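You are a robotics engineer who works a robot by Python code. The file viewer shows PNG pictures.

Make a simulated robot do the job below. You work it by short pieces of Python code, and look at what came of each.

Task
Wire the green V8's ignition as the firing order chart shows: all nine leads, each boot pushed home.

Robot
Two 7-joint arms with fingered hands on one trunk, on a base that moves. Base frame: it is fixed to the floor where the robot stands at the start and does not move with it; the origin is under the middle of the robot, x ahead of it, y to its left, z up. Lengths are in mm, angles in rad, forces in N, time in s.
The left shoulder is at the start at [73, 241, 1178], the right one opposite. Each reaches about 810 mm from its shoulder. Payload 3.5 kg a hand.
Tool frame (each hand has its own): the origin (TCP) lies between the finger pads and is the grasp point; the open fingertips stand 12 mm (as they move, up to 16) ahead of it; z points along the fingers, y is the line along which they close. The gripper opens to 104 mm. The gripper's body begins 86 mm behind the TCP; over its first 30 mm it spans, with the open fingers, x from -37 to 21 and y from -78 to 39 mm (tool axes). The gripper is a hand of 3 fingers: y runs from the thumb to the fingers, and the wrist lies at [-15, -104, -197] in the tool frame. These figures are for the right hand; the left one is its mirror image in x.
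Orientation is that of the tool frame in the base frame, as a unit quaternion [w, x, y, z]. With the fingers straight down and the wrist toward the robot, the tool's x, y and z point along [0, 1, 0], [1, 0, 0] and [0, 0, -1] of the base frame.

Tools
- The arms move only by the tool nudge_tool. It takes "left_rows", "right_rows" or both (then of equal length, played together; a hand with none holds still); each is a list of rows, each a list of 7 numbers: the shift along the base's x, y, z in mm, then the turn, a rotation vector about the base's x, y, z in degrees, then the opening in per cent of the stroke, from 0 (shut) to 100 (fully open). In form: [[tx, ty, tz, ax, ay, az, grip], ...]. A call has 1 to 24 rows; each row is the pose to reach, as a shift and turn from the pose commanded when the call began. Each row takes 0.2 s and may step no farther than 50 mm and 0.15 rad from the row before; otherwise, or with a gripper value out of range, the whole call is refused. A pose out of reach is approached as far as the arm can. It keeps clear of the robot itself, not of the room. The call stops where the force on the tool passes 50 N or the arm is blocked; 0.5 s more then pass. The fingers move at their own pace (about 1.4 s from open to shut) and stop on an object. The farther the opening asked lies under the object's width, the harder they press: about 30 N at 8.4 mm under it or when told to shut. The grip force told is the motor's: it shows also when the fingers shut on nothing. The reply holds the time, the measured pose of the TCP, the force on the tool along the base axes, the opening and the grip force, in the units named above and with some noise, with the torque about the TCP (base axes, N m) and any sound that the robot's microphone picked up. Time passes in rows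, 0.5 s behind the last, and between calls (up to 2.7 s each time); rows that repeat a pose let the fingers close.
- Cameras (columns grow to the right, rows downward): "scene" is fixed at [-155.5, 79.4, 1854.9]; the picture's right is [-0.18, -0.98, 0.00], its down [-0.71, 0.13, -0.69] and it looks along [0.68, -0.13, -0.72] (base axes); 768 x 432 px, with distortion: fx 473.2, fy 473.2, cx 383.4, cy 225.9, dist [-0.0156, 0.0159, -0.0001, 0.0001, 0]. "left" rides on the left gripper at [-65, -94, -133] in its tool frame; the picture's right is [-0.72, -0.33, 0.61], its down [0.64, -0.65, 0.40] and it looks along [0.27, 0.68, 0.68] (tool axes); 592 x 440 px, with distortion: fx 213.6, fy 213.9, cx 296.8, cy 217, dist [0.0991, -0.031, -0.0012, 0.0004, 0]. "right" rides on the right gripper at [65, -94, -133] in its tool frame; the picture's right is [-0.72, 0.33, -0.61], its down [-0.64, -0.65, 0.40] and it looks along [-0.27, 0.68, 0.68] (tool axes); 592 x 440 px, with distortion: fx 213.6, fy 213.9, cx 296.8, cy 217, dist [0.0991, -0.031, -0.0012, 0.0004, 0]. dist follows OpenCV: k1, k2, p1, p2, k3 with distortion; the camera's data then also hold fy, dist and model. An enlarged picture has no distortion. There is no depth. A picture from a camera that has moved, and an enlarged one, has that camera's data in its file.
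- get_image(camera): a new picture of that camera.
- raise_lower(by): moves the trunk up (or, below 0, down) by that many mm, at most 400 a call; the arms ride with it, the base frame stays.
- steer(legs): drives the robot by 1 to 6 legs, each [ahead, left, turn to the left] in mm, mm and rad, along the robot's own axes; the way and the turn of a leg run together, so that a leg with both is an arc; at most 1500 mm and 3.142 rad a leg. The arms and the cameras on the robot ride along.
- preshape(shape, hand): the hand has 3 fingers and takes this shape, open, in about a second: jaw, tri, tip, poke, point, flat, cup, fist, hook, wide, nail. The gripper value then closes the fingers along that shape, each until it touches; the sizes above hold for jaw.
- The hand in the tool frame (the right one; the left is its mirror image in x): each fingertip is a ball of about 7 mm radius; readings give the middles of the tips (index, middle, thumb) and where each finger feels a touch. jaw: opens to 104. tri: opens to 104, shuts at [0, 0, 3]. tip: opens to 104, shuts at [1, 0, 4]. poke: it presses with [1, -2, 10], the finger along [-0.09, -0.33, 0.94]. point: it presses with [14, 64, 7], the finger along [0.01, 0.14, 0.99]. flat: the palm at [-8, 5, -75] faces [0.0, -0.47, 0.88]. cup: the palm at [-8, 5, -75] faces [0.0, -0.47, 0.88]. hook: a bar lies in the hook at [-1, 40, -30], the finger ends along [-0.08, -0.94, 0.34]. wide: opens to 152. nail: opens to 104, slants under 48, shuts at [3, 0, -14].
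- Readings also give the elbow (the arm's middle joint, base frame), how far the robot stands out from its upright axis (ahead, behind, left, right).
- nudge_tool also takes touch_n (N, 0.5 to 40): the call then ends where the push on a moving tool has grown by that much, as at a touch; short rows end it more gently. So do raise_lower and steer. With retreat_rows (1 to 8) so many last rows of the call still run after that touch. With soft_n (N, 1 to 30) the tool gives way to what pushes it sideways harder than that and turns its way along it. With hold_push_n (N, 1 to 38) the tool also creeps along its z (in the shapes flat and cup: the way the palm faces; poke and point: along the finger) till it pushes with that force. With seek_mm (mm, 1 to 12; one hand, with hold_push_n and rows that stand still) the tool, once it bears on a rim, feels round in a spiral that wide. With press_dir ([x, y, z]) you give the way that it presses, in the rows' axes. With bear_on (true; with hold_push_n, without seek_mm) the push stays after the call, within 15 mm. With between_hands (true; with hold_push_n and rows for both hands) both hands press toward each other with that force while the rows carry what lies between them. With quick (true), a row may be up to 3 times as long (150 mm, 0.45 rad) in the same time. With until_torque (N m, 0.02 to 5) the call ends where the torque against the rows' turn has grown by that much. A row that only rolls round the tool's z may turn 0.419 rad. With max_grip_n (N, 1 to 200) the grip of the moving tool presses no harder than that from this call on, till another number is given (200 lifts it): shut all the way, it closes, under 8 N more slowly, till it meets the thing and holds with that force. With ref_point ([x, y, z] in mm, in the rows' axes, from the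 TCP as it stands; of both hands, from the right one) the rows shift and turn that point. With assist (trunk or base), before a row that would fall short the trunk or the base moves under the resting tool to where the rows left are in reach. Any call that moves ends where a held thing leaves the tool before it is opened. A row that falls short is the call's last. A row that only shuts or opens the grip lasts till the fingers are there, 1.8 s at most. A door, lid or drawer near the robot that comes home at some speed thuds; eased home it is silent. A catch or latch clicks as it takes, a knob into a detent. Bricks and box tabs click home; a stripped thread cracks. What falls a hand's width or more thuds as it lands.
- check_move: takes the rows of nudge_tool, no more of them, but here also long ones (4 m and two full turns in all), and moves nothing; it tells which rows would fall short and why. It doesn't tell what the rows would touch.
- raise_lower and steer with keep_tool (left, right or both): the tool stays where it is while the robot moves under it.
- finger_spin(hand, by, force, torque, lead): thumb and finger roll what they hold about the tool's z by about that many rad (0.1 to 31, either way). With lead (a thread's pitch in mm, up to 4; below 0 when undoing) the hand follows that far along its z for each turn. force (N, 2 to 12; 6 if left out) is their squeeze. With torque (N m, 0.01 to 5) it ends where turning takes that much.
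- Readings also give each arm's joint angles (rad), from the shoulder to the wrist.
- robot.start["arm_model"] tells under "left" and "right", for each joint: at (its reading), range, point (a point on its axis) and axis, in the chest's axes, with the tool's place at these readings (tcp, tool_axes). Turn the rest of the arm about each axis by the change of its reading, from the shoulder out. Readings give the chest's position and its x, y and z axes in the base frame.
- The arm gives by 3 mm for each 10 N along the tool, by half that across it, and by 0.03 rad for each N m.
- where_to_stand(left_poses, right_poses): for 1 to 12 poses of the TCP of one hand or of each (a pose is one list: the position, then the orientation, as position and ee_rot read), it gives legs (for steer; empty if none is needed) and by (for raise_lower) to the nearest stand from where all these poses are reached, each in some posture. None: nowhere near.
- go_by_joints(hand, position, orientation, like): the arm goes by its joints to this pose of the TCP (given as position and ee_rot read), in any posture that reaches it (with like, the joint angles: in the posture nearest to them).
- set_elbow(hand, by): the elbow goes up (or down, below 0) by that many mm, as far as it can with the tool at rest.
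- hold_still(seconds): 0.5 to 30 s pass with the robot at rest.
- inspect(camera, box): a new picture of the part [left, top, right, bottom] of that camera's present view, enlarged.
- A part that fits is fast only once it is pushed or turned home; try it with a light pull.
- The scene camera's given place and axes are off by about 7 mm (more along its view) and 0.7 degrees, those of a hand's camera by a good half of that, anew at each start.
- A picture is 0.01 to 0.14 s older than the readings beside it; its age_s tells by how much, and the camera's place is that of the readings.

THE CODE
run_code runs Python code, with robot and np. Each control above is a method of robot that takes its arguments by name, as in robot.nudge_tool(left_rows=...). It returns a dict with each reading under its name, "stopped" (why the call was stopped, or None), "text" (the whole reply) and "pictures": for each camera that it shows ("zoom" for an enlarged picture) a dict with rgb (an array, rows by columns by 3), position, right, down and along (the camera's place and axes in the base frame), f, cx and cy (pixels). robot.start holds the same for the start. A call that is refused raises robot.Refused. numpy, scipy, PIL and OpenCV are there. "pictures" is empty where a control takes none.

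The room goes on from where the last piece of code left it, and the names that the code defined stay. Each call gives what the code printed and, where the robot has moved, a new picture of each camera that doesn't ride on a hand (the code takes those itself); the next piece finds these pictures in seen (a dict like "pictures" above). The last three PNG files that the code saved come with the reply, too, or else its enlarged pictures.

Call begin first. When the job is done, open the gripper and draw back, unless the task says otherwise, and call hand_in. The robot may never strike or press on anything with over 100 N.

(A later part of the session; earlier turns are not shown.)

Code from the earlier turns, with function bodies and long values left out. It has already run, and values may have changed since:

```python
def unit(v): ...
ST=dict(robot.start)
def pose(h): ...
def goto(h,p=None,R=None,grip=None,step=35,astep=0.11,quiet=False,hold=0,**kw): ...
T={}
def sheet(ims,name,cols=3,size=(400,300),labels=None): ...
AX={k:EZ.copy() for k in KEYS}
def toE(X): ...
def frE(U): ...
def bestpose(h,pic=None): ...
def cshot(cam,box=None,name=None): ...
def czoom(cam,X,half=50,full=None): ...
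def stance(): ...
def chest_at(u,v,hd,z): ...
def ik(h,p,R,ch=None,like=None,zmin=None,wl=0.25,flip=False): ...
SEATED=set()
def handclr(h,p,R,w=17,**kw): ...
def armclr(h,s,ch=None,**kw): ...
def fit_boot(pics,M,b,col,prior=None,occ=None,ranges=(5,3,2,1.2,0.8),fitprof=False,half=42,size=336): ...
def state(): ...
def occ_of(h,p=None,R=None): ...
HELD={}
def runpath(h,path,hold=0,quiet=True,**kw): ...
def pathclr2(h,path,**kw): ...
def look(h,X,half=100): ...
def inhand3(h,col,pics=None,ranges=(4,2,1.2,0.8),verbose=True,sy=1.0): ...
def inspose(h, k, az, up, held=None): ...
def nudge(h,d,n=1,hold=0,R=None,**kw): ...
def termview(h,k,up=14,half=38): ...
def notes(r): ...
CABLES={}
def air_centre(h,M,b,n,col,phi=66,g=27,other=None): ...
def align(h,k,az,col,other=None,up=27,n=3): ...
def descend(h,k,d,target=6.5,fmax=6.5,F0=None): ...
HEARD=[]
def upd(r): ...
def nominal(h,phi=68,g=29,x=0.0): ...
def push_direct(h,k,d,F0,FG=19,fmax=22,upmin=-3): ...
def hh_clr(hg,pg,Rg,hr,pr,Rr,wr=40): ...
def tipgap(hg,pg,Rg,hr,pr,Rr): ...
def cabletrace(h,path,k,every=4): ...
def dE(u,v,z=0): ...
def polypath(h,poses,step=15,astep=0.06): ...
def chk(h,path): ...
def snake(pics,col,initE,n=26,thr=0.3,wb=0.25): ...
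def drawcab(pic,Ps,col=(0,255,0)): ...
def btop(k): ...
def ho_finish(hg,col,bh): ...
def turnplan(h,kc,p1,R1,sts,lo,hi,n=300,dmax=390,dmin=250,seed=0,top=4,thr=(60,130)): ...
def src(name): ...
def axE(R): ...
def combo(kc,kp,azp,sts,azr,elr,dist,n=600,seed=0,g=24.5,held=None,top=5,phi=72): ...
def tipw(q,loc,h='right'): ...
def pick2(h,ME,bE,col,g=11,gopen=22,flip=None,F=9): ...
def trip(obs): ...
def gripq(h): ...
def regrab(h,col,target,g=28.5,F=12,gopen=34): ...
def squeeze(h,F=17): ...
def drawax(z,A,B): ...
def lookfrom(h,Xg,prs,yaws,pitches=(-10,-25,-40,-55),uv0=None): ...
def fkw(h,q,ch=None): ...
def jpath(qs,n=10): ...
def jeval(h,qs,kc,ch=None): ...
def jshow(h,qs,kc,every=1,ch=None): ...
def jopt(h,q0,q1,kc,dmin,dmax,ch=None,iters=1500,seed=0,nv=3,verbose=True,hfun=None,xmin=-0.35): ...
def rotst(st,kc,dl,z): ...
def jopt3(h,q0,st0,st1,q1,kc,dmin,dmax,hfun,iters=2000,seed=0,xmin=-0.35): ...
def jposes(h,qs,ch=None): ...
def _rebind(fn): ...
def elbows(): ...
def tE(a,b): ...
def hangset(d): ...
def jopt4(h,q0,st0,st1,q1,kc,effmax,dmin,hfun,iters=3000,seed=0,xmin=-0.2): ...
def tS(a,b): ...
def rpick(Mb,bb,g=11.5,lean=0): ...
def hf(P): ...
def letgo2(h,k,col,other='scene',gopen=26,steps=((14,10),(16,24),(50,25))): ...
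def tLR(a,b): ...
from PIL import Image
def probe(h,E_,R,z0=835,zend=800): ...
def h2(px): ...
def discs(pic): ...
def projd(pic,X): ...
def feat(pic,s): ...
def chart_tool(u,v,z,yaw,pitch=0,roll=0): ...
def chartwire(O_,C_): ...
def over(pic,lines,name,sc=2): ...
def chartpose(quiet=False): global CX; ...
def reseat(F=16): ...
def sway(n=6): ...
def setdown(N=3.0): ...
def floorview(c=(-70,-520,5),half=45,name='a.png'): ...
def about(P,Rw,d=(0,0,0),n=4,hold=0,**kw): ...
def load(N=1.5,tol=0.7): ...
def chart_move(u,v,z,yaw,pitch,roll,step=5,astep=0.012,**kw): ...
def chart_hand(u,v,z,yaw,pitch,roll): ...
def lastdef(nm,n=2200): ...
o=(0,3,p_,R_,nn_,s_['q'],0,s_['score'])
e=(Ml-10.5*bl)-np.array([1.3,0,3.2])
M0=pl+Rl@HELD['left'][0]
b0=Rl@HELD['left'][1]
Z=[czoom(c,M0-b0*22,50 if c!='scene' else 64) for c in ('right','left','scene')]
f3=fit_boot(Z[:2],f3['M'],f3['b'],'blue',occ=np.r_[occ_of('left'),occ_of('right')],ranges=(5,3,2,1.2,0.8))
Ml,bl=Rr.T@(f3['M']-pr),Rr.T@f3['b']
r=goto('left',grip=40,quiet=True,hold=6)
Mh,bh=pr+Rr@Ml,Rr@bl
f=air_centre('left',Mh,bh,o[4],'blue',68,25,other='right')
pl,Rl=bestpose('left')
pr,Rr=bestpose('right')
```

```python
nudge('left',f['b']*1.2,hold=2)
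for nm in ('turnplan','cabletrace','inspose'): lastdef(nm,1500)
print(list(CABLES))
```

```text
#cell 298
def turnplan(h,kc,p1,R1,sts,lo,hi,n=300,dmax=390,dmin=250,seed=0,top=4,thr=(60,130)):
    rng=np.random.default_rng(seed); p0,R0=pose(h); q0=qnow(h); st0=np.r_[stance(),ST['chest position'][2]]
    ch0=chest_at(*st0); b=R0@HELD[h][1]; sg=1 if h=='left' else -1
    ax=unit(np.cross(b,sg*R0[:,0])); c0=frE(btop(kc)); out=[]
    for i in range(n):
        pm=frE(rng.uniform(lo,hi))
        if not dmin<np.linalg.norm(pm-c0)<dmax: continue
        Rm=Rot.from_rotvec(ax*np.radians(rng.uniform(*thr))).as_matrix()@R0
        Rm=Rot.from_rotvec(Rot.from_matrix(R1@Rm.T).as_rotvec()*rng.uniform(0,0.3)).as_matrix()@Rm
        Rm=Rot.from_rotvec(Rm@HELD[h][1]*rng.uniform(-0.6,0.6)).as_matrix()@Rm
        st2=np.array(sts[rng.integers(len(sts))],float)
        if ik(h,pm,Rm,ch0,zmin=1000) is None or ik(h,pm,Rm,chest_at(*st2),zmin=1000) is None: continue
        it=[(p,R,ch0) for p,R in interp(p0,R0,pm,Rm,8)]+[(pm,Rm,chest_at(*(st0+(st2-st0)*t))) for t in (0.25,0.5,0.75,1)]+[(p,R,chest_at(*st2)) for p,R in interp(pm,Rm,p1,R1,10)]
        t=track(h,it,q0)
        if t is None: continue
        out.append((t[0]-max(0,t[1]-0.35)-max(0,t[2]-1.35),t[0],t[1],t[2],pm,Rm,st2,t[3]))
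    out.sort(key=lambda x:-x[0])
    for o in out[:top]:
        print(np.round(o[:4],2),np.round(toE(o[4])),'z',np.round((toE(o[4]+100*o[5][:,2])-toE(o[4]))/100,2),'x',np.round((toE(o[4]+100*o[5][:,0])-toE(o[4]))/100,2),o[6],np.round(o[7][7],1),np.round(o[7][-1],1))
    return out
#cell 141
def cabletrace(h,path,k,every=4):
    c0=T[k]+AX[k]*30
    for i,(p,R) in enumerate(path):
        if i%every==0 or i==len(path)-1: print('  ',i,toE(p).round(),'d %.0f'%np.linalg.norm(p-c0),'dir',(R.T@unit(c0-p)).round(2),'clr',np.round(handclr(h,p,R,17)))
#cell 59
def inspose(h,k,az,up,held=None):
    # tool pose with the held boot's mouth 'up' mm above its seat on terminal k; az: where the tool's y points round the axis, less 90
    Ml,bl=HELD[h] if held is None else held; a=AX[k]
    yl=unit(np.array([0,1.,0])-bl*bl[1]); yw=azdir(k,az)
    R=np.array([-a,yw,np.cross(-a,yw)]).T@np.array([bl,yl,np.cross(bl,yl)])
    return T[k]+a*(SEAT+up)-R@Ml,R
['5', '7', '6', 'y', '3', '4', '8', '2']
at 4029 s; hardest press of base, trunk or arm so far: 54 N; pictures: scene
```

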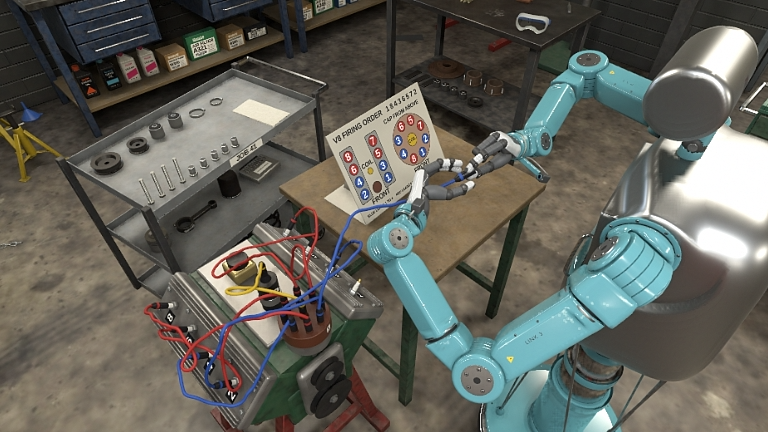

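```python
HELD['left']=nominal('left',68,25)
k='p1'; az=292
p1,R1=inspose('left',k,az,50); p1=p1+dE(0,-3,8); print(toE(p1),axE(R1), handclr('left',p1,R1,17))
print(np.round([toE(x) for x in CABLES['3'][::max(1,len(CABLES['3'])//12)]]))
stc=tuple(np.r_[stance(),ST['chest position'][2]])
out=turnplan('left','c1',p1,R1,[stc],(-90,-350,980),(60,-230,1160),n=700,dmax=345,thr=(50,115),top=8)
for o_ in out[:8]:
    path=polypath('left',[(o_[4],o_[5]),(p1,R1)],step=20,astep=0.1)
    print(len(path),pathclr2('left',path))
```

```text
[  43.76  -254.759  896.467] [[0.86, -0.02, 0.51], [0.37, -0.66, -0.66], [0.35, 0.75, -0.56]] (np.float64(52.53863555357218), np.float64(78.17226582825029))
[[  17.   40.  997.]
 [   5.    3. 1005.]
 [   2.  -36. 1011.]
 [   0.  -75. 1015.]
 [  -2. -114. 1021.]
 [  -2. -152. 1031.]
 [  10. -187. 1034.]
 [  39. -199. 1012.]
 [  65. -210.  985.]
 [  87. -225.  956.]
 [ 109. -237.  926.]
 [ 132. -232.  894.]]
[0.44 0.44 0.14 0.84] [ -17. -243. 1148.] z [-0.15 -0.04 -0.99] x [ 0.38  0.92 -0.1 ] [-507.5   -550.617    8.139 1274.8  ] [ 1.4  0.8 -0.9  1.6  1.4 -1.5  0.2] [ 1.   0.4 -1.1  1.4  0.4 -1.3 -0.8]
[0.44 0.44 0.15 0.9 ] [ -74. -275. 1147.] z [-0.02  0.13 -0.99] x [0.63 0.77 0.08] [-507.5   -550.617    8.139 1274.8  ] [ 1.3  0.9 -0.8  2.   1.4 -1.5  0.1] [ 1.   0.4 -1.1  1.4  0.4 -1.3 -0.8]
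[0.44 0.44 0.2  0.83] [ -26. -276. 1159.] z [ 0.28  0.3  -0.91] x [0.7  0.59 0.41] [-507.5   -550.617    8.139 1274.8  ] [ 1.3  0.8 -0.9  2.   1.2 -1.5 -0.1] [ 1.   0.4 -1.1  1.4  0.4 -1.3 -0.8]
[0.44 0.44 0.22 0.75] [   8. -317. 1106.] z [ 0.32  0.2  -0.93] x [0.72 0.58 0.38] [-507.5   -550.617    8.139 1274.8  ] [ 1.2  0.7 -0.9  1.9  1.1 -1.3 -0.2] [ 1.   0.4 -1.1  1.4  0.4 -1.3 -0.8]
[0.44 0.44 0.18 0.9 ] [ -81. -304. 1057.] z [ 0.08  0.08 -0.99] x [0.84 0.53 0.11] [-507.5   -550.617    8.139 1274.8  ] [ 1.   0.9 -0.8  2.   1.4 -1.3 -0.3] [ 1.   0.4 -1.1  1.4  0.4 -1.3 -0.8]
[0.44 0.44 0.16 0.74] [  11. -264. 1010.] z [-0.02  0.06 -1.  ] x [0.68 0.73 0.03] [-507.5   -550.617    8.139 1274.8  ] [ 1.1  0.7 -0.9  1.5  1.3 -1.2 -0.3] [ 1.   0.4 -1.1  1.4  0.4 -1.3 -0.8]
[0.44 0.44 0.15 0.75] [  16. -255. 1124.] z [-0.19  0.04 -0.98] x [ 0.34  0.94 -0.03] [-507.5   -550.617    8.139 1274.8  ] [ 1.4  0.7 -1.   1.5  1.3 -1.5  0.2] [ 1.   0.4 -1.1  1.4  0.4 -1.3 -0.8]
[0.44 0.44 0.21 0.84] [  16. -251. 1157.] z [ 0.29  0.12 -0.95] x [0.85 0.43 0.31] [-507.5   -550.617    8.139 1274.8  ] [ 1.4  0.8 -0.9  1.6  1.5 -1.3 -0.7] [ 1.   0.4 -1.1  1.4  0.4 -1.3 -0.8]
30 (np.float64(32.69243185703981), np.float64(16.853868457794864))
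32 (np.float64(53.09539078333174), np.float64(13.21838463429468))
35 (np.float64(41.09653972183709), np.float64(12.390145043899825))
32 (np.float64(49.38523617291168), np.float64(16.920036251201125))
29 (np.float64(55.52170378037101), np.float64(14.876537879798356))
28 (np.float64(43.10308902537635), np.float64(20.20039211506749))
30 (np.float64(33.08174187260266), np.float64(19.568109731127507))
34 (np.float64(22.59402632587006), np.float64(14.96377528012463))
at 4029 s; hardest press of base, trunk or arm so far: 54 N; pictures: none, as the robot has not moved
```

```python
for nm in ('pathclr2','handclr','polypath','runpath'): lastdef(nm,900)
for j in (3,4):
    o_=out[j]; path=polypath('left',[(o_[4],o_[5]),(p1,R1)],step=20,astep=0.1); cabletrace('left',path,'c1',every=3); print()
```

```text
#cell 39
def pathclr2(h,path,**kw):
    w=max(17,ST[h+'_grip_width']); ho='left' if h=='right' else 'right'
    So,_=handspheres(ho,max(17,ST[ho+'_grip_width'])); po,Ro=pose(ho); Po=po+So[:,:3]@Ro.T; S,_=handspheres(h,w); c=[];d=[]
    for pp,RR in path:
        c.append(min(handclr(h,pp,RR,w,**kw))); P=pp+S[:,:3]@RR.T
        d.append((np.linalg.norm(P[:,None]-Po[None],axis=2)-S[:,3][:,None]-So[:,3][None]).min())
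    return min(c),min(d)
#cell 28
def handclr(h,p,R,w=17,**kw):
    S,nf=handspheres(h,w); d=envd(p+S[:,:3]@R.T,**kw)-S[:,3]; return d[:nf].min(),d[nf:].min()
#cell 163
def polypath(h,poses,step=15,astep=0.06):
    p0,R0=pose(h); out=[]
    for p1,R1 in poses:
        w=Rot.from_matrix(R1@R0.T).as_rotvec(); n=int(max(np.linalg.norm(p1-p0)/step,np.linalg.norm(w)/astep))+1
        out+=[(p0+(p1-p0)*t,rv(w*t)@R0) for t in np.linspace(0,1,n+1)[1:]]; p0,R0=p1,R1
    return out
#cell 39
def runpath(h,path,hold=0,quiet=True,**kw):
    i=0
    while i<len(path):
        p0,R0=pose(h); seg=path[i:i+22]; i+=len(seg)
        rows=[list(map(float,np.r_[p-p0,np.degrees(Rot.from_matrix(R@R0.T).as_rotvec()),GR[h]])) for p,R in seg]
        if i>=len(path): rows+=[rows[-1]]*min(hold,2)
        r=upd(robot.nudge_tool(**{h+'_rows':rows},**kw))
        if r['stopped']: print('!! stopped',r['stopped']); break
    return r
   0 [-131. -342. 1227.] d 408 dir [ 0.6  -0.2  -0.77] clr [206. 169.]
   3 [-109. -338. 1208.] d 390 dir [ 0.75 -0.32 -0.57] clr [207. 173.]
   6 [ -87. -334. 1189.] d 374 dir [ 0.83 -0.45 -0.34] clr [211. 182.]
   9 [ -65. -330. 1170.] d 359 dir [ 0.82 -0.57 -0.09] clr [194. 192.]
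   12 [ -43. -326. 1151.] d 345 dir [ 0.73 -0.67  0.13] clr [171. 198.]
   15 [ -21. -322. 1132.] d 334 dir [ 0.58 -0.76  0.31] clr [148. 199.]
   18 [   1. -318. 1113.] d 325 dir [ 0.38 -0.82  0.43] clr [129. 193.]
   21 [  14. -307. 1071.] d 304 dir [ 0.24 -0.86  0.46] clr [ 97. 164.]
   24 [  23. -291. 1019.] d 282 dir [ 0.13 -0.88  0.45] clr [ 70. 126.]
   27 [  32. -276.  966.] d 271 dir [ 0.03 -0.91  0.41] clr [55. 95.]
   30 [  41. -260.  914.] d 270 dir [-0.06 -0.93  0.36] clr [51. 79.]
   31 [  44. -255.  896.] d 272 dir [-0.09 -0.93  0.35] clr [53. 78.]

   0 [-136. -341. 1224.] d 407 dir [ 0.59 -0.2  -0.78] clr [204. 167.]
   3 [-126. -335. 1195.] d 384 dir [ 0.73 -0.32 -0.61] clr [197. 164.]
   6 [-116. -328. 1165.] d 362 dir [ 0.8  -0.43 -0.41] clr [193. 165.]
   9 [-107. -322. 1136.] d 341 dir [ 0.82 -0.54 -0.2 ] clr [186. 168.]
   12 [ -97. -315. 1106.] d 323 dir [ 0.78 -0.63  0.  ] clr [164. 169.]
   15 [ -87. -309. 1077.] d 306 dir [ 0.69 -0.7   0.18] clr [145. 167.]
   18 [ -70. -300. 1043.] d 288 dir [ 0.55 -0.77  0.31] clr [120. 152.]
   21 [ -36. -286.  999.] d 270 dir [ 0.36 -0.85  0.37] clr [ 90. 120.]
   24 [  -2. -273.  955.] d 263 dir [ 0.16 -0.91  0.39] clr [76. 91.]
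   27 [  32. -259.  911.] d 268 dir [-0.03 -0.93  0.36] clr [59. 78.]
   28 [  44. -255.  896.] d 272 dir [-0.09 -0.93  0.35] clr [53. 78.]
at 4029 s; hardest press of base, trunk or arm so far: 54 N; pictures: none, as the robot has not moved
```

```python
ch=chest_at(*stc); c0=T['c1']+AX['c1']*30
for az_ in (280,292,305,315,330,345):
    p_,R_=inspose('left','p1',az_,0); s=ik('left',p_,R_,ch,zmin=900,like=out[4][7][-1],wl=0.05)
    print(az_,axE(R_),np.round(handclr('left',p_,R_,17)),np.round(handclr('left',p_,R_,30)),s and (round(float(s['score']),2),np.round(s['q'],1).tolist(),round(armclr('left',s,ch))),(R_.T@unit(c0-p_)).round(2),'cam',np.round(toE(p_+R_@np.array([-65,-94,-133.]))))
```

```text
280 [[0.91, -0.15, 0.38], [0.17, -0.7, -0.7], [0.37, 0.7, -0.61]] [ 7. 34.] [13. 34.] (0.42, [1.0, 0.5, -1.2, 1.2, 0.6, -1.2, -1.0], 46) [-0.2  -0.98  0.08] cam [ -81. -234.  975.]
292 [[0.86, -0.02, 0.51], [0.37, -0.66, -0.66], [0.35, 0.75, -0.56]] [ 7. 50.] [13. 50.] (0.43, [0.9, 0.5, -1.1, 1.3, 0.4, -1.2, -0.8], 64) [-0.01 -0.99  0.16] cam [ -94. -254.  956.]
305 [[0.76, 0.11, 0.64], [0.57, -0.58, -0.58], [0.31, 0.81, -0.5]] [ 7. 64.] [13. 64.] (0.43, [0.9, 0.4, -1.1, 1.3, 0.2, -1.2, -0.5], 86) [ 0.2  -0.95  0.24] cam [-100. -277.  933.]
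315 [[0.66, 0.2, 0.73], [0.71, -0.5, -0.5], [0.26, 0.84, -0.47]] [ 7. 62.] [13. 62.] (0.41, [0.8, 0.4, -1.2, 1.3, 0.0, -1.2, -0.3], 103) [ 0.35 -0.89  0.3 ] cam [-100. -295.  915.]
330 [[0.46, 0.3, 0.83], [0.87, -0.35, -0.35], [0.19, 0.89, -0.43]] [ 7. 61.] [13. 61.] (0.4, [0.8, 0.3, -1.1, 1.2, -0.2, -1.2, -0.0], 127) [ 0.55 -0.75  0.38] cam [ -92. -321.  888.]
345 [[0.24, 0.37, 0.9], [0.97, -0.18, -0.18], [0.1, 0.91, -0.4]] [ 7. 42.] [13. 42.] (0.38, [0.7, 0.2, -1.0, 1.1, -0.5, -1.3, 0.2], 106) [ 0.71 -0.55  0.44] cam [ -75. -345.  865.]
at 4029 s; hardest press of base, trunk or arm so far: 54 N; pictures: none, as the robot has not moved
```

```python
az=312
p1,R1=inspose('left',k,az,50); p1=p1+dE(0,-2,8); print(toE(p1),axE(R1), handclr('left',p1,R1,17))
out=turnplan('left','c1',p1,R1,[stc],(-60,-330,1000),(50,-250,1130),n=500,dmax=335,thr=(70,115),top=6,seed=2)
for o_ in out[:4]:
    path=polypath('left',[(o_[4],o_[5]),(p1,R1)],step=20,astep=0.1)
    print(len(path),pathclr2('left',path)); cabletrace('left',path,'c1',every=5)
```

```text
[  43.981 -254.009  896.217] [[0.69, 0.17, 0.7], [0.67, -0.53, -0.53], [0.28, 0.83, -0.48]] (np.float64(48.78301366612176), np.float64(92.60582632341536))
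[0.44 0.44 0.24 0.78] [ -12. -276. 1055.] z [ 0.18  0.31 -0.93] x [0.68 0.65 0.35] [-507.5   -550.617    8.139 1274.8  ] [ 1.1  0.8 -0.9  1.9  1.  -1.4 -0.1] [ 0.9  0.4 -1.2  1.4  0.1 -1.3 -0.3]
[0.44 0.44 0.22 0.75] [ -17. -315. 1045.] z [ 0.18  0.2  -0.96] x [0.75 0.6  0.26] [-507.5   -550.617    8.139 1274.8  ] [ 1.1  0.7 -0.9  1.9  1.1 -1.3 -0.2] [ 0.9  0.4 -1.2  1.4  0.1 -1.3 -0.3]
[0.44 0.44 0.19 0.69] [  16. -321. 1014.] z [ 0.06  0.07 -1.  ] x [0.7  0.71 0.09] [-507.5   -550.617    8.139 1274.8  ] [ 1.1  0.7 -1.   1.6  1.2 -1.2 -0.2] [ 0.9  0.4 -1.2  1.4  0.1 -1.3 -0.3]
[0.44 0.44 0.24 0.85] [ -12. -259. 1080.] z [ 0.23  0.29 -0.93] x [0.63 0.69 0.37] [-507.5   -550.617    8.139 1274.8  ] [ 1.1  0.8 -0.9  2.   1.  -1.3 -0.1] [ 0.9  0.4 -1.2  1.4  0.1 -1.3 -0.3]
[0.44 0.44 0.19 0.81] [ -10. -258. 1109.] z [ 0.09  0.22 -0.97] x [0.63 0.75 0.23] [-507.5   -550.617    8.139 1274.8  ] [ 1.3  0.8 -0.9  1.8  1.2 -1.4 -0.1] [ 0.9  0.4 -1.2  1.4  0.1 -1.3 -0.3]
[0.44 0.44 0.22 0.75] [   8. -290. 1122.] z [ 0.19  0.29 -0.94] x [0.58 0.74 0.34] [-507.5   -550.617    8.139 1274.8  ] [ 1.3  0.7 -0.9  1.9  1.  -1.4  0. ] [ 0.9  0.4 -1.2  1.4  0.1 -1.3 -0.3]
29 (np.float64(45.338432642140766), np.float64(17.93128368786848))
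   0 [-132. -340. 1225.] d 406 dir [ 0.6  -0.19 -0.78] clr [203. 169.]
   5 [-101. -323. 1180.] d 362 dir [ 0.83 -0.36 -0.43] clr [190. 171.]
   10 [ -69. -307. 1135.] d 322 dir [ 0.86 -0.51 -0.03] clr [156. 169.]
   15 [ -38. -290. 1091.] d 289 dir [ 0.7  -0.65  0.31] clr [110. 155.]
   20 [  -6. -274. 1037.] d 263 dir [ 0.45 -0.75  0.48] clr [ 67. 128.]
   25 [  25. -261.  949.] d 258 dir [ 0.29 -0.83  0.47] clr [48. 94.]
   28 [  44. -254.  896.] d 272 dir [ 0.2  -0.86  0.46] clr [49. 93.]
28 (np.float64(49.02458491292436), np.float64(17.877928144245214))
   0 [-132. -342. 1224.] d 406 dir [ 0.6  -0.2  -0.78] clr [204. 167.]
   5 [-100. -334. 1174.] d 368 dir [ 0.8  -0.4  -0.45] clr [191. 162.]
   10 [ -68. -327. 1124.] d 336 dir [ 0.8  -0.59 -0.09] clr [167. 163.]
   15 [ -36. -320. 1075.] d 313 dir [ 0.64 -0.74  0.21] clr [126. 156.]
   20 [  -3. -301. 1012.] d 288 dir [ 0.42 -0.82  0.38] clr [ 90. 129.]
   25 [  30. -268.  929.] d 270 dir [ 0.26 -0.85  0.45] clr [53. 97.]
   27 [  44. -254.  896.] d 272 dir [ 0.2  -0.86  0.46] clr [49. 93.]
29 (np.float64(48.04994857509921), np.float64(17.91157254782894))
   0 [-130. -342. 1221.] d 405 dir [ 0.59 -0.19 -0.78] clr [201. 164.]
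   5 [ -87. -336. 1160.] d 361 dir [ 0.77 -0.4  -0.49] clr [174. 144.]
   10 [ -44. -330. 1099.] d 329 dir [ 0.78 -0.6  -0.19] clr [143. 130.]
   15 [  -1. -324. 1038.] d 312 dir [ 0.64 -0.77  0.05] clr [107. 112.]
   20 [  24. -303.  982.] d 294 dir [ 0.47 -0.85  0.24] clr [84. 96.]
   25 [  36. -272.  928.] d 276 dir [ 0.3  -0.87  0.4 ] clr [51. 91.]
   28 [  44. -254.  896.] d 272 dir [ 0.2  -0.86  0.46] clr [49. 93.]
30 (np.float64(41.15601330680164), np.float64(17.027553640594157))
   0 [-132. -339. 1226.] d 406 dir [ 0.61 -0.18 -0.77] clr [204. 170.]
   5 [-101. -318. 1188.] d 361 dir [ 0.85 -0.33 -0.41] clr [195. 180.]
   10 [ -69. -297. 1149.] d 319 dir [ 0.88 -0.48  0.01] clr [157. 178.]
   15 [ -37. -276. 1111.] d 282 dir [ 0.7  -0.61  0.36] clr [108. 164.]
   20 [  -6. -258. 1061.] d 252 dir [ 0.43 -0.72  0.54] clr [ 58. 132.]
   25 [  22. -256.  970.] d 249 dir [ 0.3  -0.82  0.49] clr [44. 95.]
   29 [  44. -254.  896.] d 272 dir [ 0.2  -0.86  0.46] clr [49. 93.]
at 4029 s; hardest press of base, trunk or arm so far: 54 N; pictures: none, as the robot has not moved
```

```python
o_=out[1]; bh=f['b']
f4,ok=ho_finish('right','blue',bh)
print(ok,ST['left_grip_width'],ST['left_touch'],HELD['left'],ST['right_grip_width'])
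if ok:
    p,R=pose('right'); r=goto('right',p+dE(10,-170,90),R,quiet=True,step=40); print(notes(r))
    r=nudge('left',[0,0,0],hold=1,max_grip_n=16); print('w',r['left_grip_width'],r['left_grip_force'],ST['left_touch'])
state()
a=cshot('left'); pl,Rl=bestpose('left'); z=czoom('left',pl,55)
sheet([Image.fromarray(a['rgb']),Image.fromarray(z['rgb'])],'a.png',cols=2,size=(592,440))
```

```text
5N 10.3 [[-5.7, 7.1, 5.5], [4.6, 7.2, 2.1], [0.4, -6.9, 3.2]] ['hardest press of base, trunk or arm so far: 54 N', 'stops so far: 2, the hardest at 52 N']
  12N 8.7 12.1 [[-6.0, 7.5, 4.8], [6.2, 6.8, 2.2], [-0.3, -7.0, 3.0]] ['hardest press of base, trunk or arm so far: 54 N', 'stops so far: 2, the hardest at 52 N']
  left mouth [-9.2 -0.8 23.1] axis [-0.304 -0.046  0.952] held at s=21.7 c [-2.6  0.1  2.4] edges 35 37 moved 3.4 mm 5.0 deg
['hardest press of base, trunk or arm so far: 54 N', 'stops so far: 2, the hardest at 52 N']
  left mouth [-6.7  0.6 23.8] axis [-0.256 -0.018  0.967] held at s=22.2 c [-1.   1.   2.4] edges 46 56 moved 3.0 mm 3.3 deg
True 9.8 [[-5.3, 7.9, 4.0], [5.7, 7.1, 0.8], [1.0, -5.7, 3.2]] (array([-6.688,  0.563, 23.844]), array([-0.256, -0.018,  0.967])) 29.8
['hardest press of base, trunk or arm so far: 54 N', 'stops so far: 2, the hardest at 52 N']
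w 8.5 15.8 [[-5.7, 7.8, 4.1], [6.1, 6.9, 2.5], [0.2, -5.9, 2.7]]
t 4038 stance [-508. -551.    8.] chest z 1274.4
  L E [-138.6 -343.3 1233.6] F [0.5, -0.1, 0.1] w 8.5 gf 15.8 q [ 0.53  0.62 -0.07  1.84  2.17 -1.28  0.6 ]
  R E [-158.5 -574.8 1351.5] F [0.2, 0.3, -0.3] w 29.8 gf 0.0 q [ 1.95  1.33 -1.7   2.43  1.09  0.33  0.57]
at 4038 s; hardest press of base, trunk or arm so far: 54 N; pictures: scene, a.png
```

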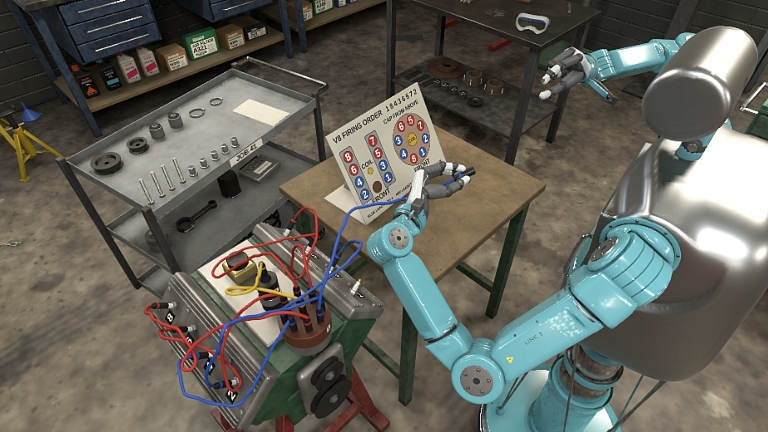

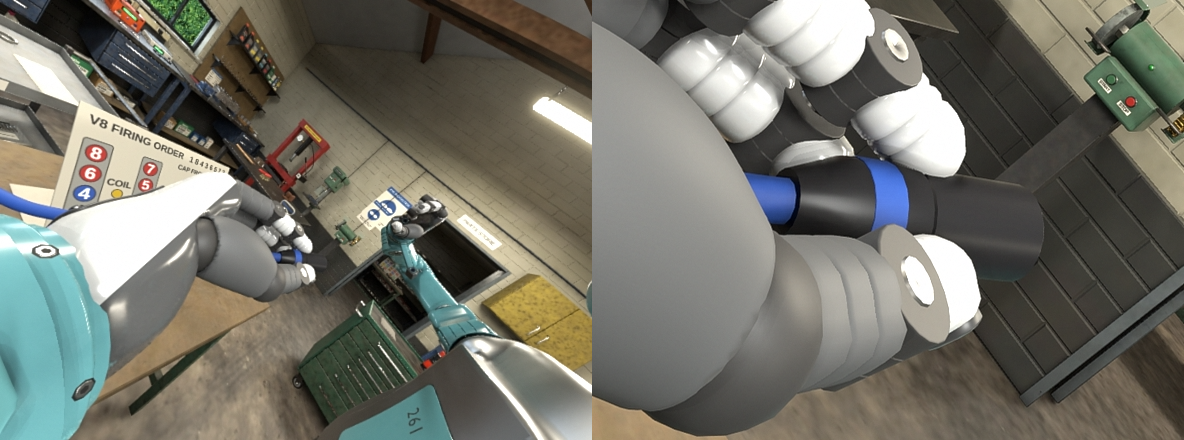

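```python
path=polypath('left',[(o_[4],o_[5])],step=20,astep=0.1); print(pathclr2('left',path),chk('left',path))
r=runpath('left',path); print(notes(r),'w',r['left_grip_width'],r['left_grip_force'],ST['left_touch'])
f=inhand3('left','blue',ranges=(7,4,2,1.2,0.8))
state()
a=cshot('left'); pl,Rl=bestpose('left'); z=czoom('left',pl,55); z2=czoom('scene',frE([0,-200,1000]),half=110)
sheet([Image.fromarray(a['rgb']),Image.fromarray(z['rgb']),Image.fromarray(z2['rgb'])],'a.png',cols=3,size=(592,440))
```

```text
(np.float64(107.8595614751353), np.float64(234.4278149341043)) every row is in reach
left fingertips at the last pose, as now bent (base frame): [[657.0, -148.0, 1039.0], [661.0, -131.0, 1044.0], [638.0, -133.0, 1043.0]]
['hardest press of base, trunk or arm so far: 54 N', 'stops so far: 2, the hardest at 52 N'] w 8.4 15.7 [[-4.9, 7.9, 2.7], [5.9, 5.9, 3.4], [-0.3, -6.0, 3.0]]
  left mouth [-7.9  1.8 23.6] axis [-0.272  0.057  0.96 ] held at s=22.0 c [-1.9  0.5  2.4] edges 39 39 moved 1.8 mm 4.4 deg
t 4043 stance [-508. -551.    8.] chest z 1274.4
  L E [ -17.1 -316.2 1046.7] F [0.1, 0.6, 0.5] w 8.4 gf 15.7 q [ 0.96  0.64 -0.73  1.88  0.98 -1.41 -0.26]
  R E [-158.5 -574.8 1351.4] F [0.5, -0.2, 0.3] w 29.8 gf 0.2 q [ 1.95  1.33 -1.7   2.43  1.09  0.33  0.57]
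at 4045 s; hardest press of base, trunk or arm so far: 54 N; pictures: scene, a.png
```

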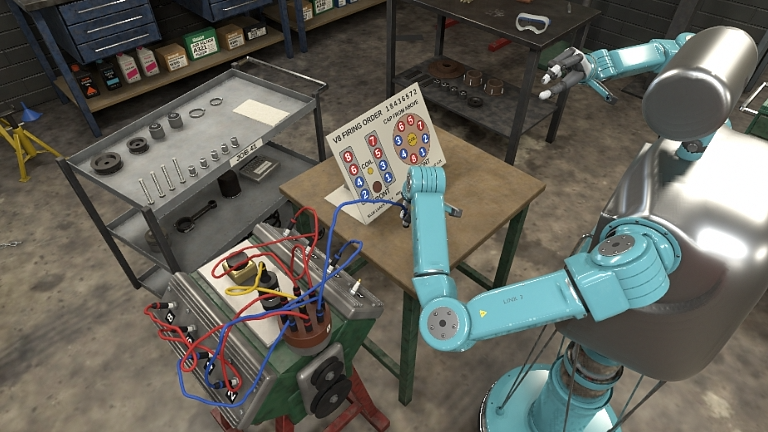

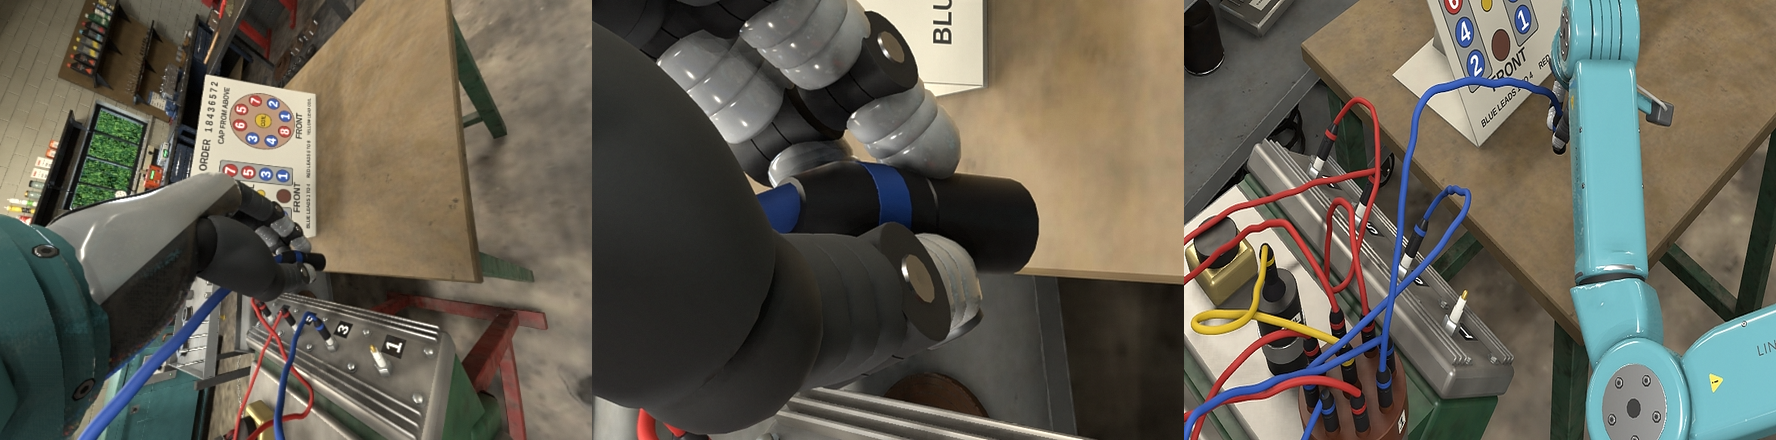

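```python
p1,R1=inspose('left',k,az,48); p1=p1+dE(0,-2,6)
path=polypath('left',[(p1,R1)],step=18,astep=0.09); print(pathclr2('left',path),chk('left',path)[:40])
r=runpath('left',path,hold=2); print(notes(r),'w',r['left_grip_width'],r['left_grip_force'],ST['left_touch'])
f=inhand3('left','blue',ranges=(7,4,2,1.2,0.8))
state(); elbows()
a=cshot('left'); pl,Rl=bestpose('left'); z=czoom('left',pl+Rl@np.array([-10,0,30]),75); z2=czoom('scene',frE([30,-200,930]),half=90)
sheet([Image.fromarray(a['rgb']),Image.fromarray(z['rgb']),Image.fromarray(z2['rgb'])],'a.png',cols=3,size=(592,440))
```

```text
(np.float64(45.09503735827282), np.float64(250.70570448545794)) every row is in reach
left fingertips at
['hardest press of base, trunk or arm so far: 54 N', 'stops so far: 2, the hardest at 52 N'] w 7.9 15.6 [[-4.1, 8.3, 4.3], [6.3, 7.6, 3.0], [0.6, -5.7, 3.1]]
  left mouth [-6.7  3.  25.3] axis [-0.259  0.081  0.962] held at s=23.3 c [-0.7  1.2  3. ] edges 36 37 moved 2.5 mm 1.5 deg
t 4050 stance [-508. -551.    8.] chest z 1274.4
  L E [  45.2 -249.3  890.4] F [-0.7, 0.1, 0.0] w 7.9 gf 15.6 q [ 0.99  0.34 -1.21  1.29  0.24 -1.35 -0.34]
  R E [-157.6 -575.  1350.7] F [-0.4, -0.6, -0.5] w 29.8 gf 0.0 q [ 1.95  1.33 -1.7   2.43  1.09  0.33  0.57]
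elbows [-270. -197. 1100.] [ -287. -1050.  1299.]
at 4051 s; hardest press of base, trunk or arm so far: 54 N; pictures: scene, a.png
```

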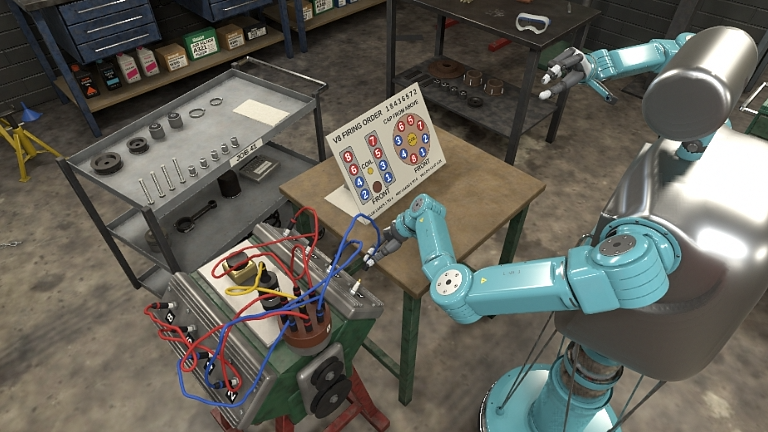

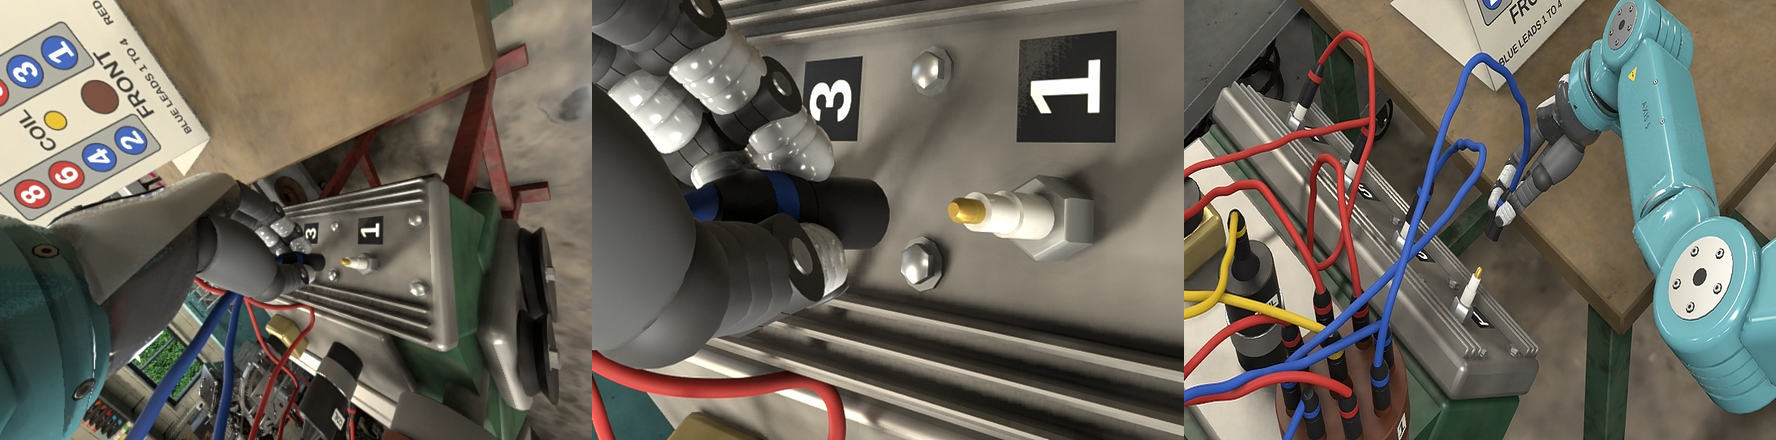

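```python
p1,R1=inspose('left',k,az,35)
r=goto('left',p1,R1,quiet=True,step=10,astep=0.06,hold=1)
f,d,ok=align('left',k,az,'blue','scene')
print(ok,d,ST['left_grip_width'],ST['left_touch'])
sheet(f['ims']+[np.array(termview('left',k))],'a.png',cols=3,size=(560,440))
```

```text
register ['p1'] [-0.58  0.42  0.4 ]
  register ['p1'] [-0.48 -0.23 -0.35]
  left mouth [-6.8  3.5 25.9] axis [-0.267  0.081  0.96 ] held at s=24.0 c [-0.4  1.5  2.9] edges 70 74 moved 0.7 mm 0.5 deg
  lateral [0.8 1.3 0.6] up 34.3 tilt 0.7
  register [] [0. 0. 0.]
  register ['p1'] [-0.42 -0.3  -0.3 ]
  left mouth [-6.7  3.5 25.4] axis [-0.262  0.089  0.961] held at s=23.5 c [-0.5  1.4  2.9] edges 64 70 moved 0.5 mm 0.6 deg
  lateral [-0.8 -0.3  0.2] up 27.3 tilt 0.9
  register [] [0. 0. 0.]
  register ['p1'] [-0.35 -0.31 -0.25]
  left mouth [-7.   3.3 25.9] axis [-0.265  0.081  0.961] held at s=24.3 c [-0.5  1.3  2.6] edges 63 71 moved 0.6 mm 0.5 deg
  lateral [ 0.2  0.  -0.1] up 26.2 tilt 0.6
True [0. 0. 0.] 7.5 [[-5.1, 7.6, 3.6], [6.0, 7.5, 3.2], [1.6, -6.6, 2.7]]
at 4055 s; hardest press of base, trunk or arm so far: 54 N; pictures: scene, a.png
```

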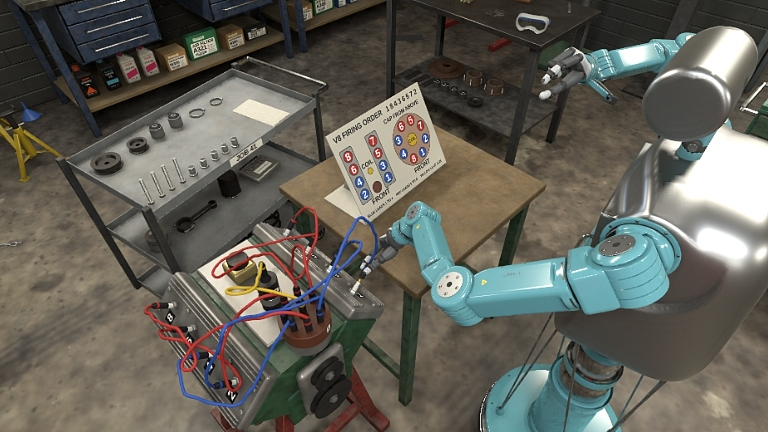

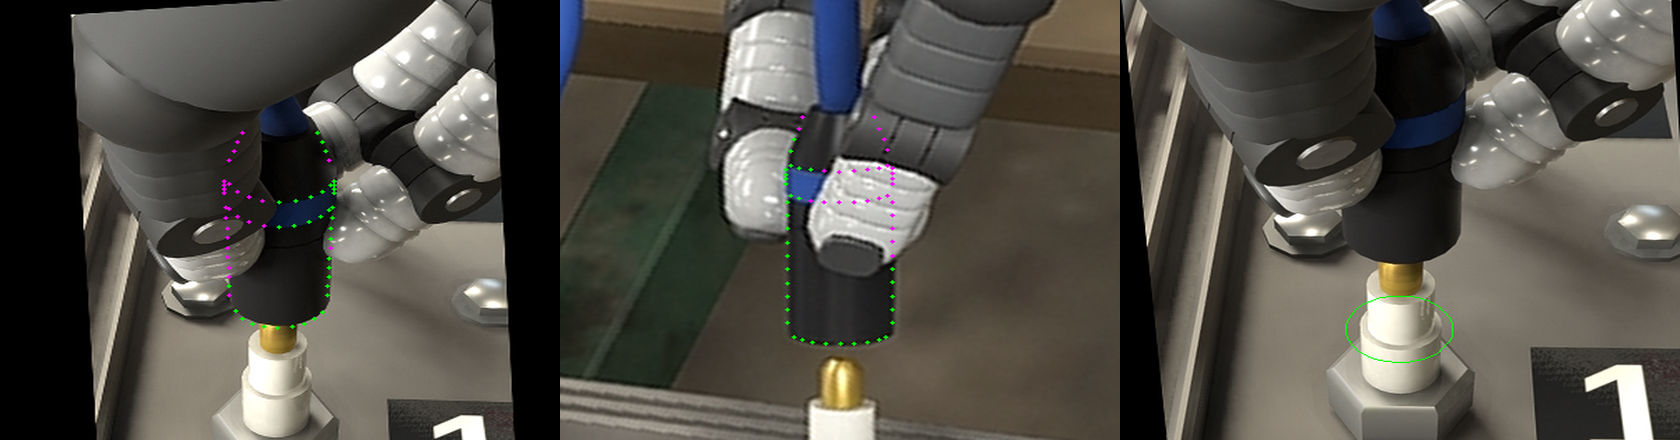

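```python
up,F0=descend('left',k,d); ims=[np.array(termview('left',k))]; snap=False
print('up',up,ST['left_grip_width'],ST['left_touch'])
if up<9.5: snap=push_direct('left',k,d,F0,FG=17)
print('snap',snap,HEARD[-2:]); ims+=[np.array(termview('left',k)),look('scene',T[k],50)]; state(); sheet(ims,'a.png',3,(450,450))
```

```text
up 14.3 lat [ 0.7 -0.1 -0.5] Fax -0.2 Flat [0.  0.1 0. ] w 8.1  []
  up 9.9 lat [ 0.3 -0.  -0.2] Fax 0.8 Flat [-1.1 -0.4  0.3] w 8.1  []
  up 8.2 lat [-1.1 -1.  -0.2] Fax 3.7 Flat [-1.  -0.2  0.4] w 8.3  []
  up 6.8 lat [ 0.1 -1.2 -1. ] Fax 5.6 Flat [-1.2 -0.2  0.5] w 8.4  []
up 6.81729675924346 8.4 [[-4.6, 7.8, 4.1], [5.5, 7.6, 3.1], [0.7, -7.2, 2.8]]
  grip 7.9 17.2 [[-4.8, 8.1, 3.9], [5.9, 7.2, 3.2], [1.0, -5.9, 3.0]]
  up 4.8 lat [ 0.2 -1.3 -1.1] Fax 9.1 Flat [-1.1 -0.3  0.4] w 7.9  []
  up 3.7 lat [ 0.2 -0.4 -0.4] Fax 11.8 Flat [-1.  -0.6  0. ] w 8.3  []
  HEARD snap
  up -0.5 lat [-0.6 -0.6 -0.2] Fax 12.6 Flat [-1.3 -0.6  0.2] w 8.4  [('heard', 'snap')]
  up -1.2 lat [ 0.5 -0.8 -1. ] Fax 11.8 Flat [-1.5 -0.9  0. ] w 8.5  []
   [[-4.9, 8.4, 4.1], [5.5, 6.7, 2.4], [0.6, -6.6, 2.7]] 16.9
snap True [(3922.9, 'snap'), (4065.0, 'snap')]
t 4067 stance [-507. -551.    8.] chest z 1275.1
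  L E [  43.6 -213.8  852.4] F [4.2, -2.6, 1.7] w 8.5 gf 17.0 q [ 0.95  0.36 -1.21  1.17  0.23 -1.23 -0.36]
  R E [-156.1 -576.1 1350.6] F [0.3, -0.6, 0.3] w 29.8 gf 0.0 q [ 1.95  1.33 -1.7   2.43  1.09  0.33  0.57]
at 4067 s; hardest press of base, trunk or arm so far: 54 N; pictures: scene, a.png
```

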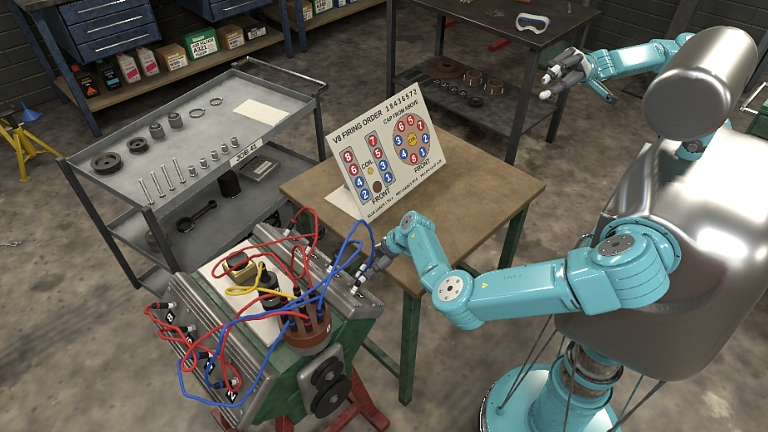

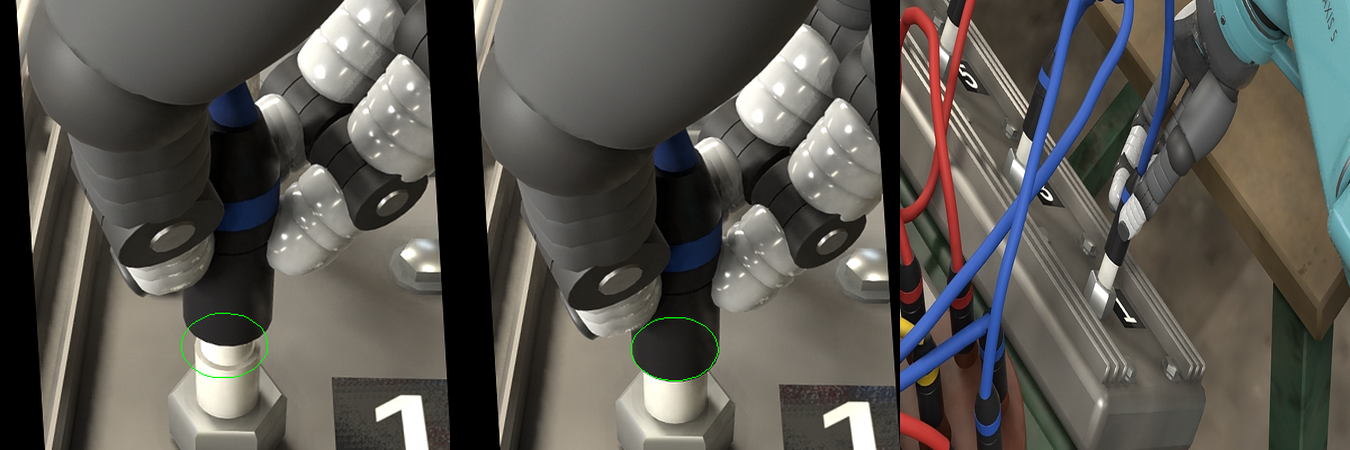

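```python
pt,Rt=pose('left'); a=AX[k]; nl=unit(Rt[:,0]-a*(Rt[:,0]@a)); pp=pt.copy()
for s1,s2 in ((14,8),(16,20),(40,30)):
    pp=pp-nl*s1+a*s2; print(np.round(toE(pp)),np.round(handclr('left',pp,Rt,28)))
ok=letgo2('left',k,'blue',gopen=26,steps=((14,8),(16,20),(40,30)))
print(ok,HEARD[-2:]); state()
a_=cshot('left'); z=czoom('left',T[k]+AX[k]*30,70); z2=czoom('scene',frE([30,-200,930]),half=90)
sheet([Image.fromarray(a_['rgb']),Image.fromarray(z['rgb']),Image.fromarray(z2['rgb'])],'a.png',cols=3,size=(592,440))
```

```text
[  33. -226.  852.] [13. 64.]
[  21. -247.  858.] [32. 70.]
[  -9. -287.  861.] [34. 73.]
  tips [[-9.1, 20.2, 3.8], [8.7, 20.7, 2.5], [0.2, -22.1, 3.2]] None [0.2, 0.4, -0.4]
   None [0.5, 1.3, -1.2] None
   None [0.4, -0.6, -0.1] None
   None [-0.1, 0.3, 0.3] None
True [(3922.9, 'snap'), (4065.0, 'snap')]
t 4074 stance [-508. -551.    8.] chest z 1275.2
  L E [ -10.1 -284.2  859. ] F [-0.1, 0.3, 0.3] w 28.3 gf 0.1 q [ 0.87  0.34 -1.24  1.44  0.14 -1.48 -0.23]
  R E [-156.3 -575.6 1350.6] F [-0.2, -0.1, 1.1] w 29.8 gf 0.0 q [ 1.95  1.33 -1.7   2.43  1.09  0.33  0.57]
at 4074 s; hardest press of base, trunk or arm so far: 54 N; pictures: scene, a.png
```

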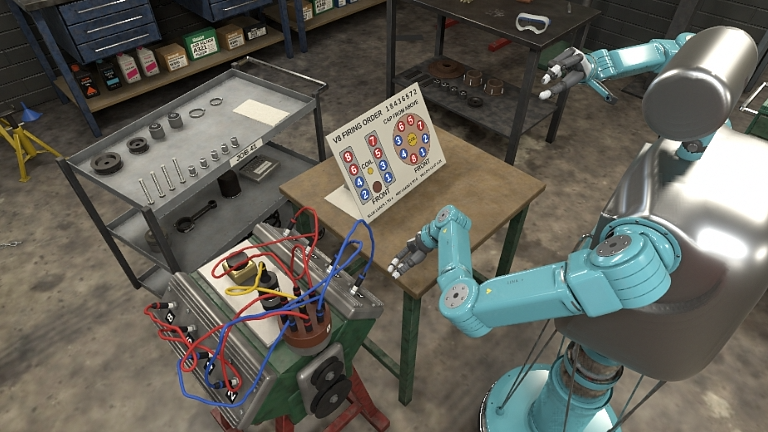

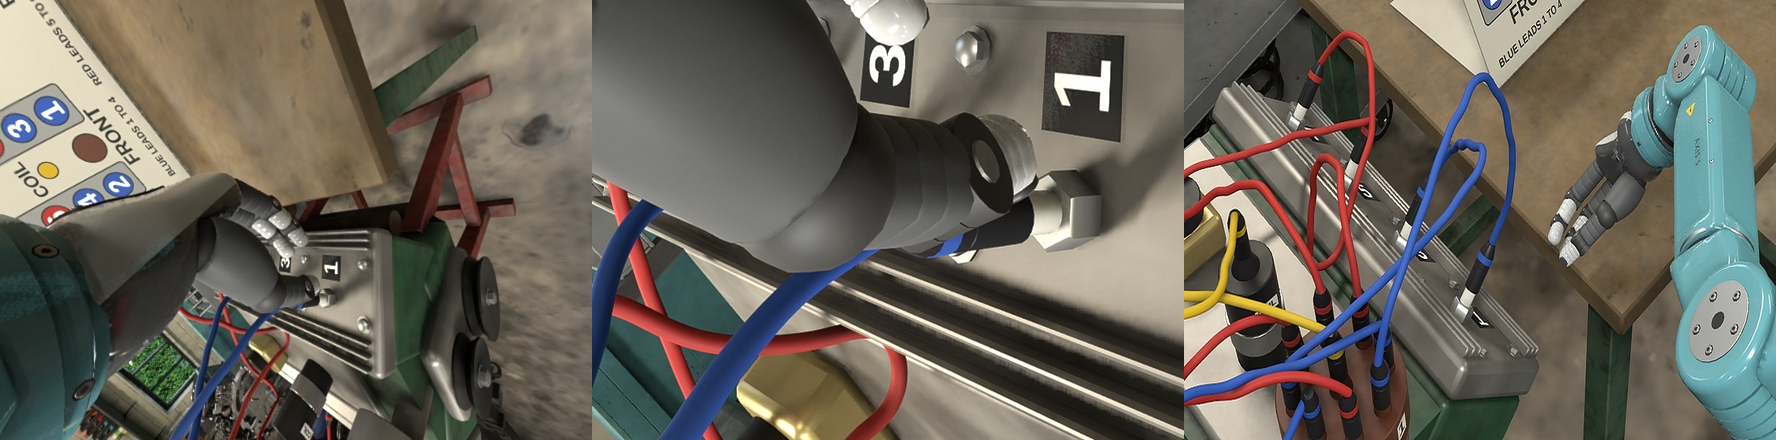

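```python
p,R=pose('left'); r=goto('left',p+dE(-70,-50,130),R,quiet=True,step=20,touch_n=6); print(notes(r),r['stopped'])
a=cshot('left'); s=cshot('scene'); b=cshot('right'); z1=czoom('scene',frE([30,-150,950]),half=110)
S=snake([a,s,z1],'blue',np.array([btop('c1'),[-30,-50,1050],[0,-120,1070],[35,-210,1060],[65,-280,1010],[55,-280,930],btop('p1')]))
CABLES['1']=S
sheet([drawcab(p_,[S]) for p_ in (a,z1,b)],'a.png',cols=3,size=(600,440))
lastdef('check_boot',1200); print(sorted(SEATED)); print({k_:np.round(toE(v)).tolist() for k_,v in T.items()})
```

```text
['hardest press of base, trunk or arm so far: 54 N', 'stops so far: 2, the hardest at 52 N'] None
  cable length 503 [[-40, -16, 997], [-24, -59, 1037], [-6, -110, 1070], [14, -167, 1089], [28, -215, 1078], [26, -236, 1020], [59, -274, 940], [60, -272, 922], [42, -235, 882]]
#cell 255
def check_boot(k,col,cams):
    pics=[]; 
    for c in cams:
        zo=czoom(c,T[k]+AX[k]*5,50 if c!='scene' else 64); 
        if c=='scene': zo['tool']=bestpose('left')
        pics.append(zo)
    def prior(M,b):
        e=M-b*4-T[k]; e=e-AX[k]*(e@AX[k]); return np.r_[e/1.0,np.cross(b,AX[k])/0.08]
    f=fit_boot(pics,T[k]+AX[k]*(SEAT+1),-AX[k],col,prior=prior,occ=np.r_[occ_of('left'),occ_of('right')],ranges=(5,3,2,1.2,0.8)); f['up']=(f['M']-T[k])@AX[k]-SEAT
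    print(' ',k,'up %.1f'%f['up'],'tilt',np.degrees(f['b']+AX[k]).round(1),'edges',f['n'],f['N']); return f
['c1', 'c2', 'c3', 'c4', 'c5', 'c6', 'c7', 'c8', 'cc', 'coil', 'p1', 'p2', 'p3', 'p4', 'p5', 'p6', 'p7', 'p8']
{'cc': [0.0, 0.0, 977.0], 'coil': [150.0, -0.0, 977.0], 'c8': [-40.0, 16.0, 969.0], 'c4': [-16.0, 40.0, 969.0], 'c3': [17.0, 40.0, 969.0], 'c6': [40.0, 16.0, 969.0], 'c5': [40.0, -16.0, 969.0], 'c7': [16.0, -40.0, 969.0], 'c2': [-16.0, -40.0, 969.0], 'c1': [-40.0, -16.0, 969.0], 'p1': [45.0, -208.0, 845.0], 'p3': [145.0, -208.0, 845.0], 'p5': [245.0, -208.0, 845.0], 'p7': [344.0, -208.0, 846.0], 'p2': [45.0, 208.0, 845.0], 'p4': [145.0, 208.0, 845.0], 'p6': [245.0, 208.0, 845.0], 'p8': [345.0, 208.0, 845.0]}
at 4081 s; hardest press of base, trunk or arm so far: 54 N; pictures: scene, a.png
```

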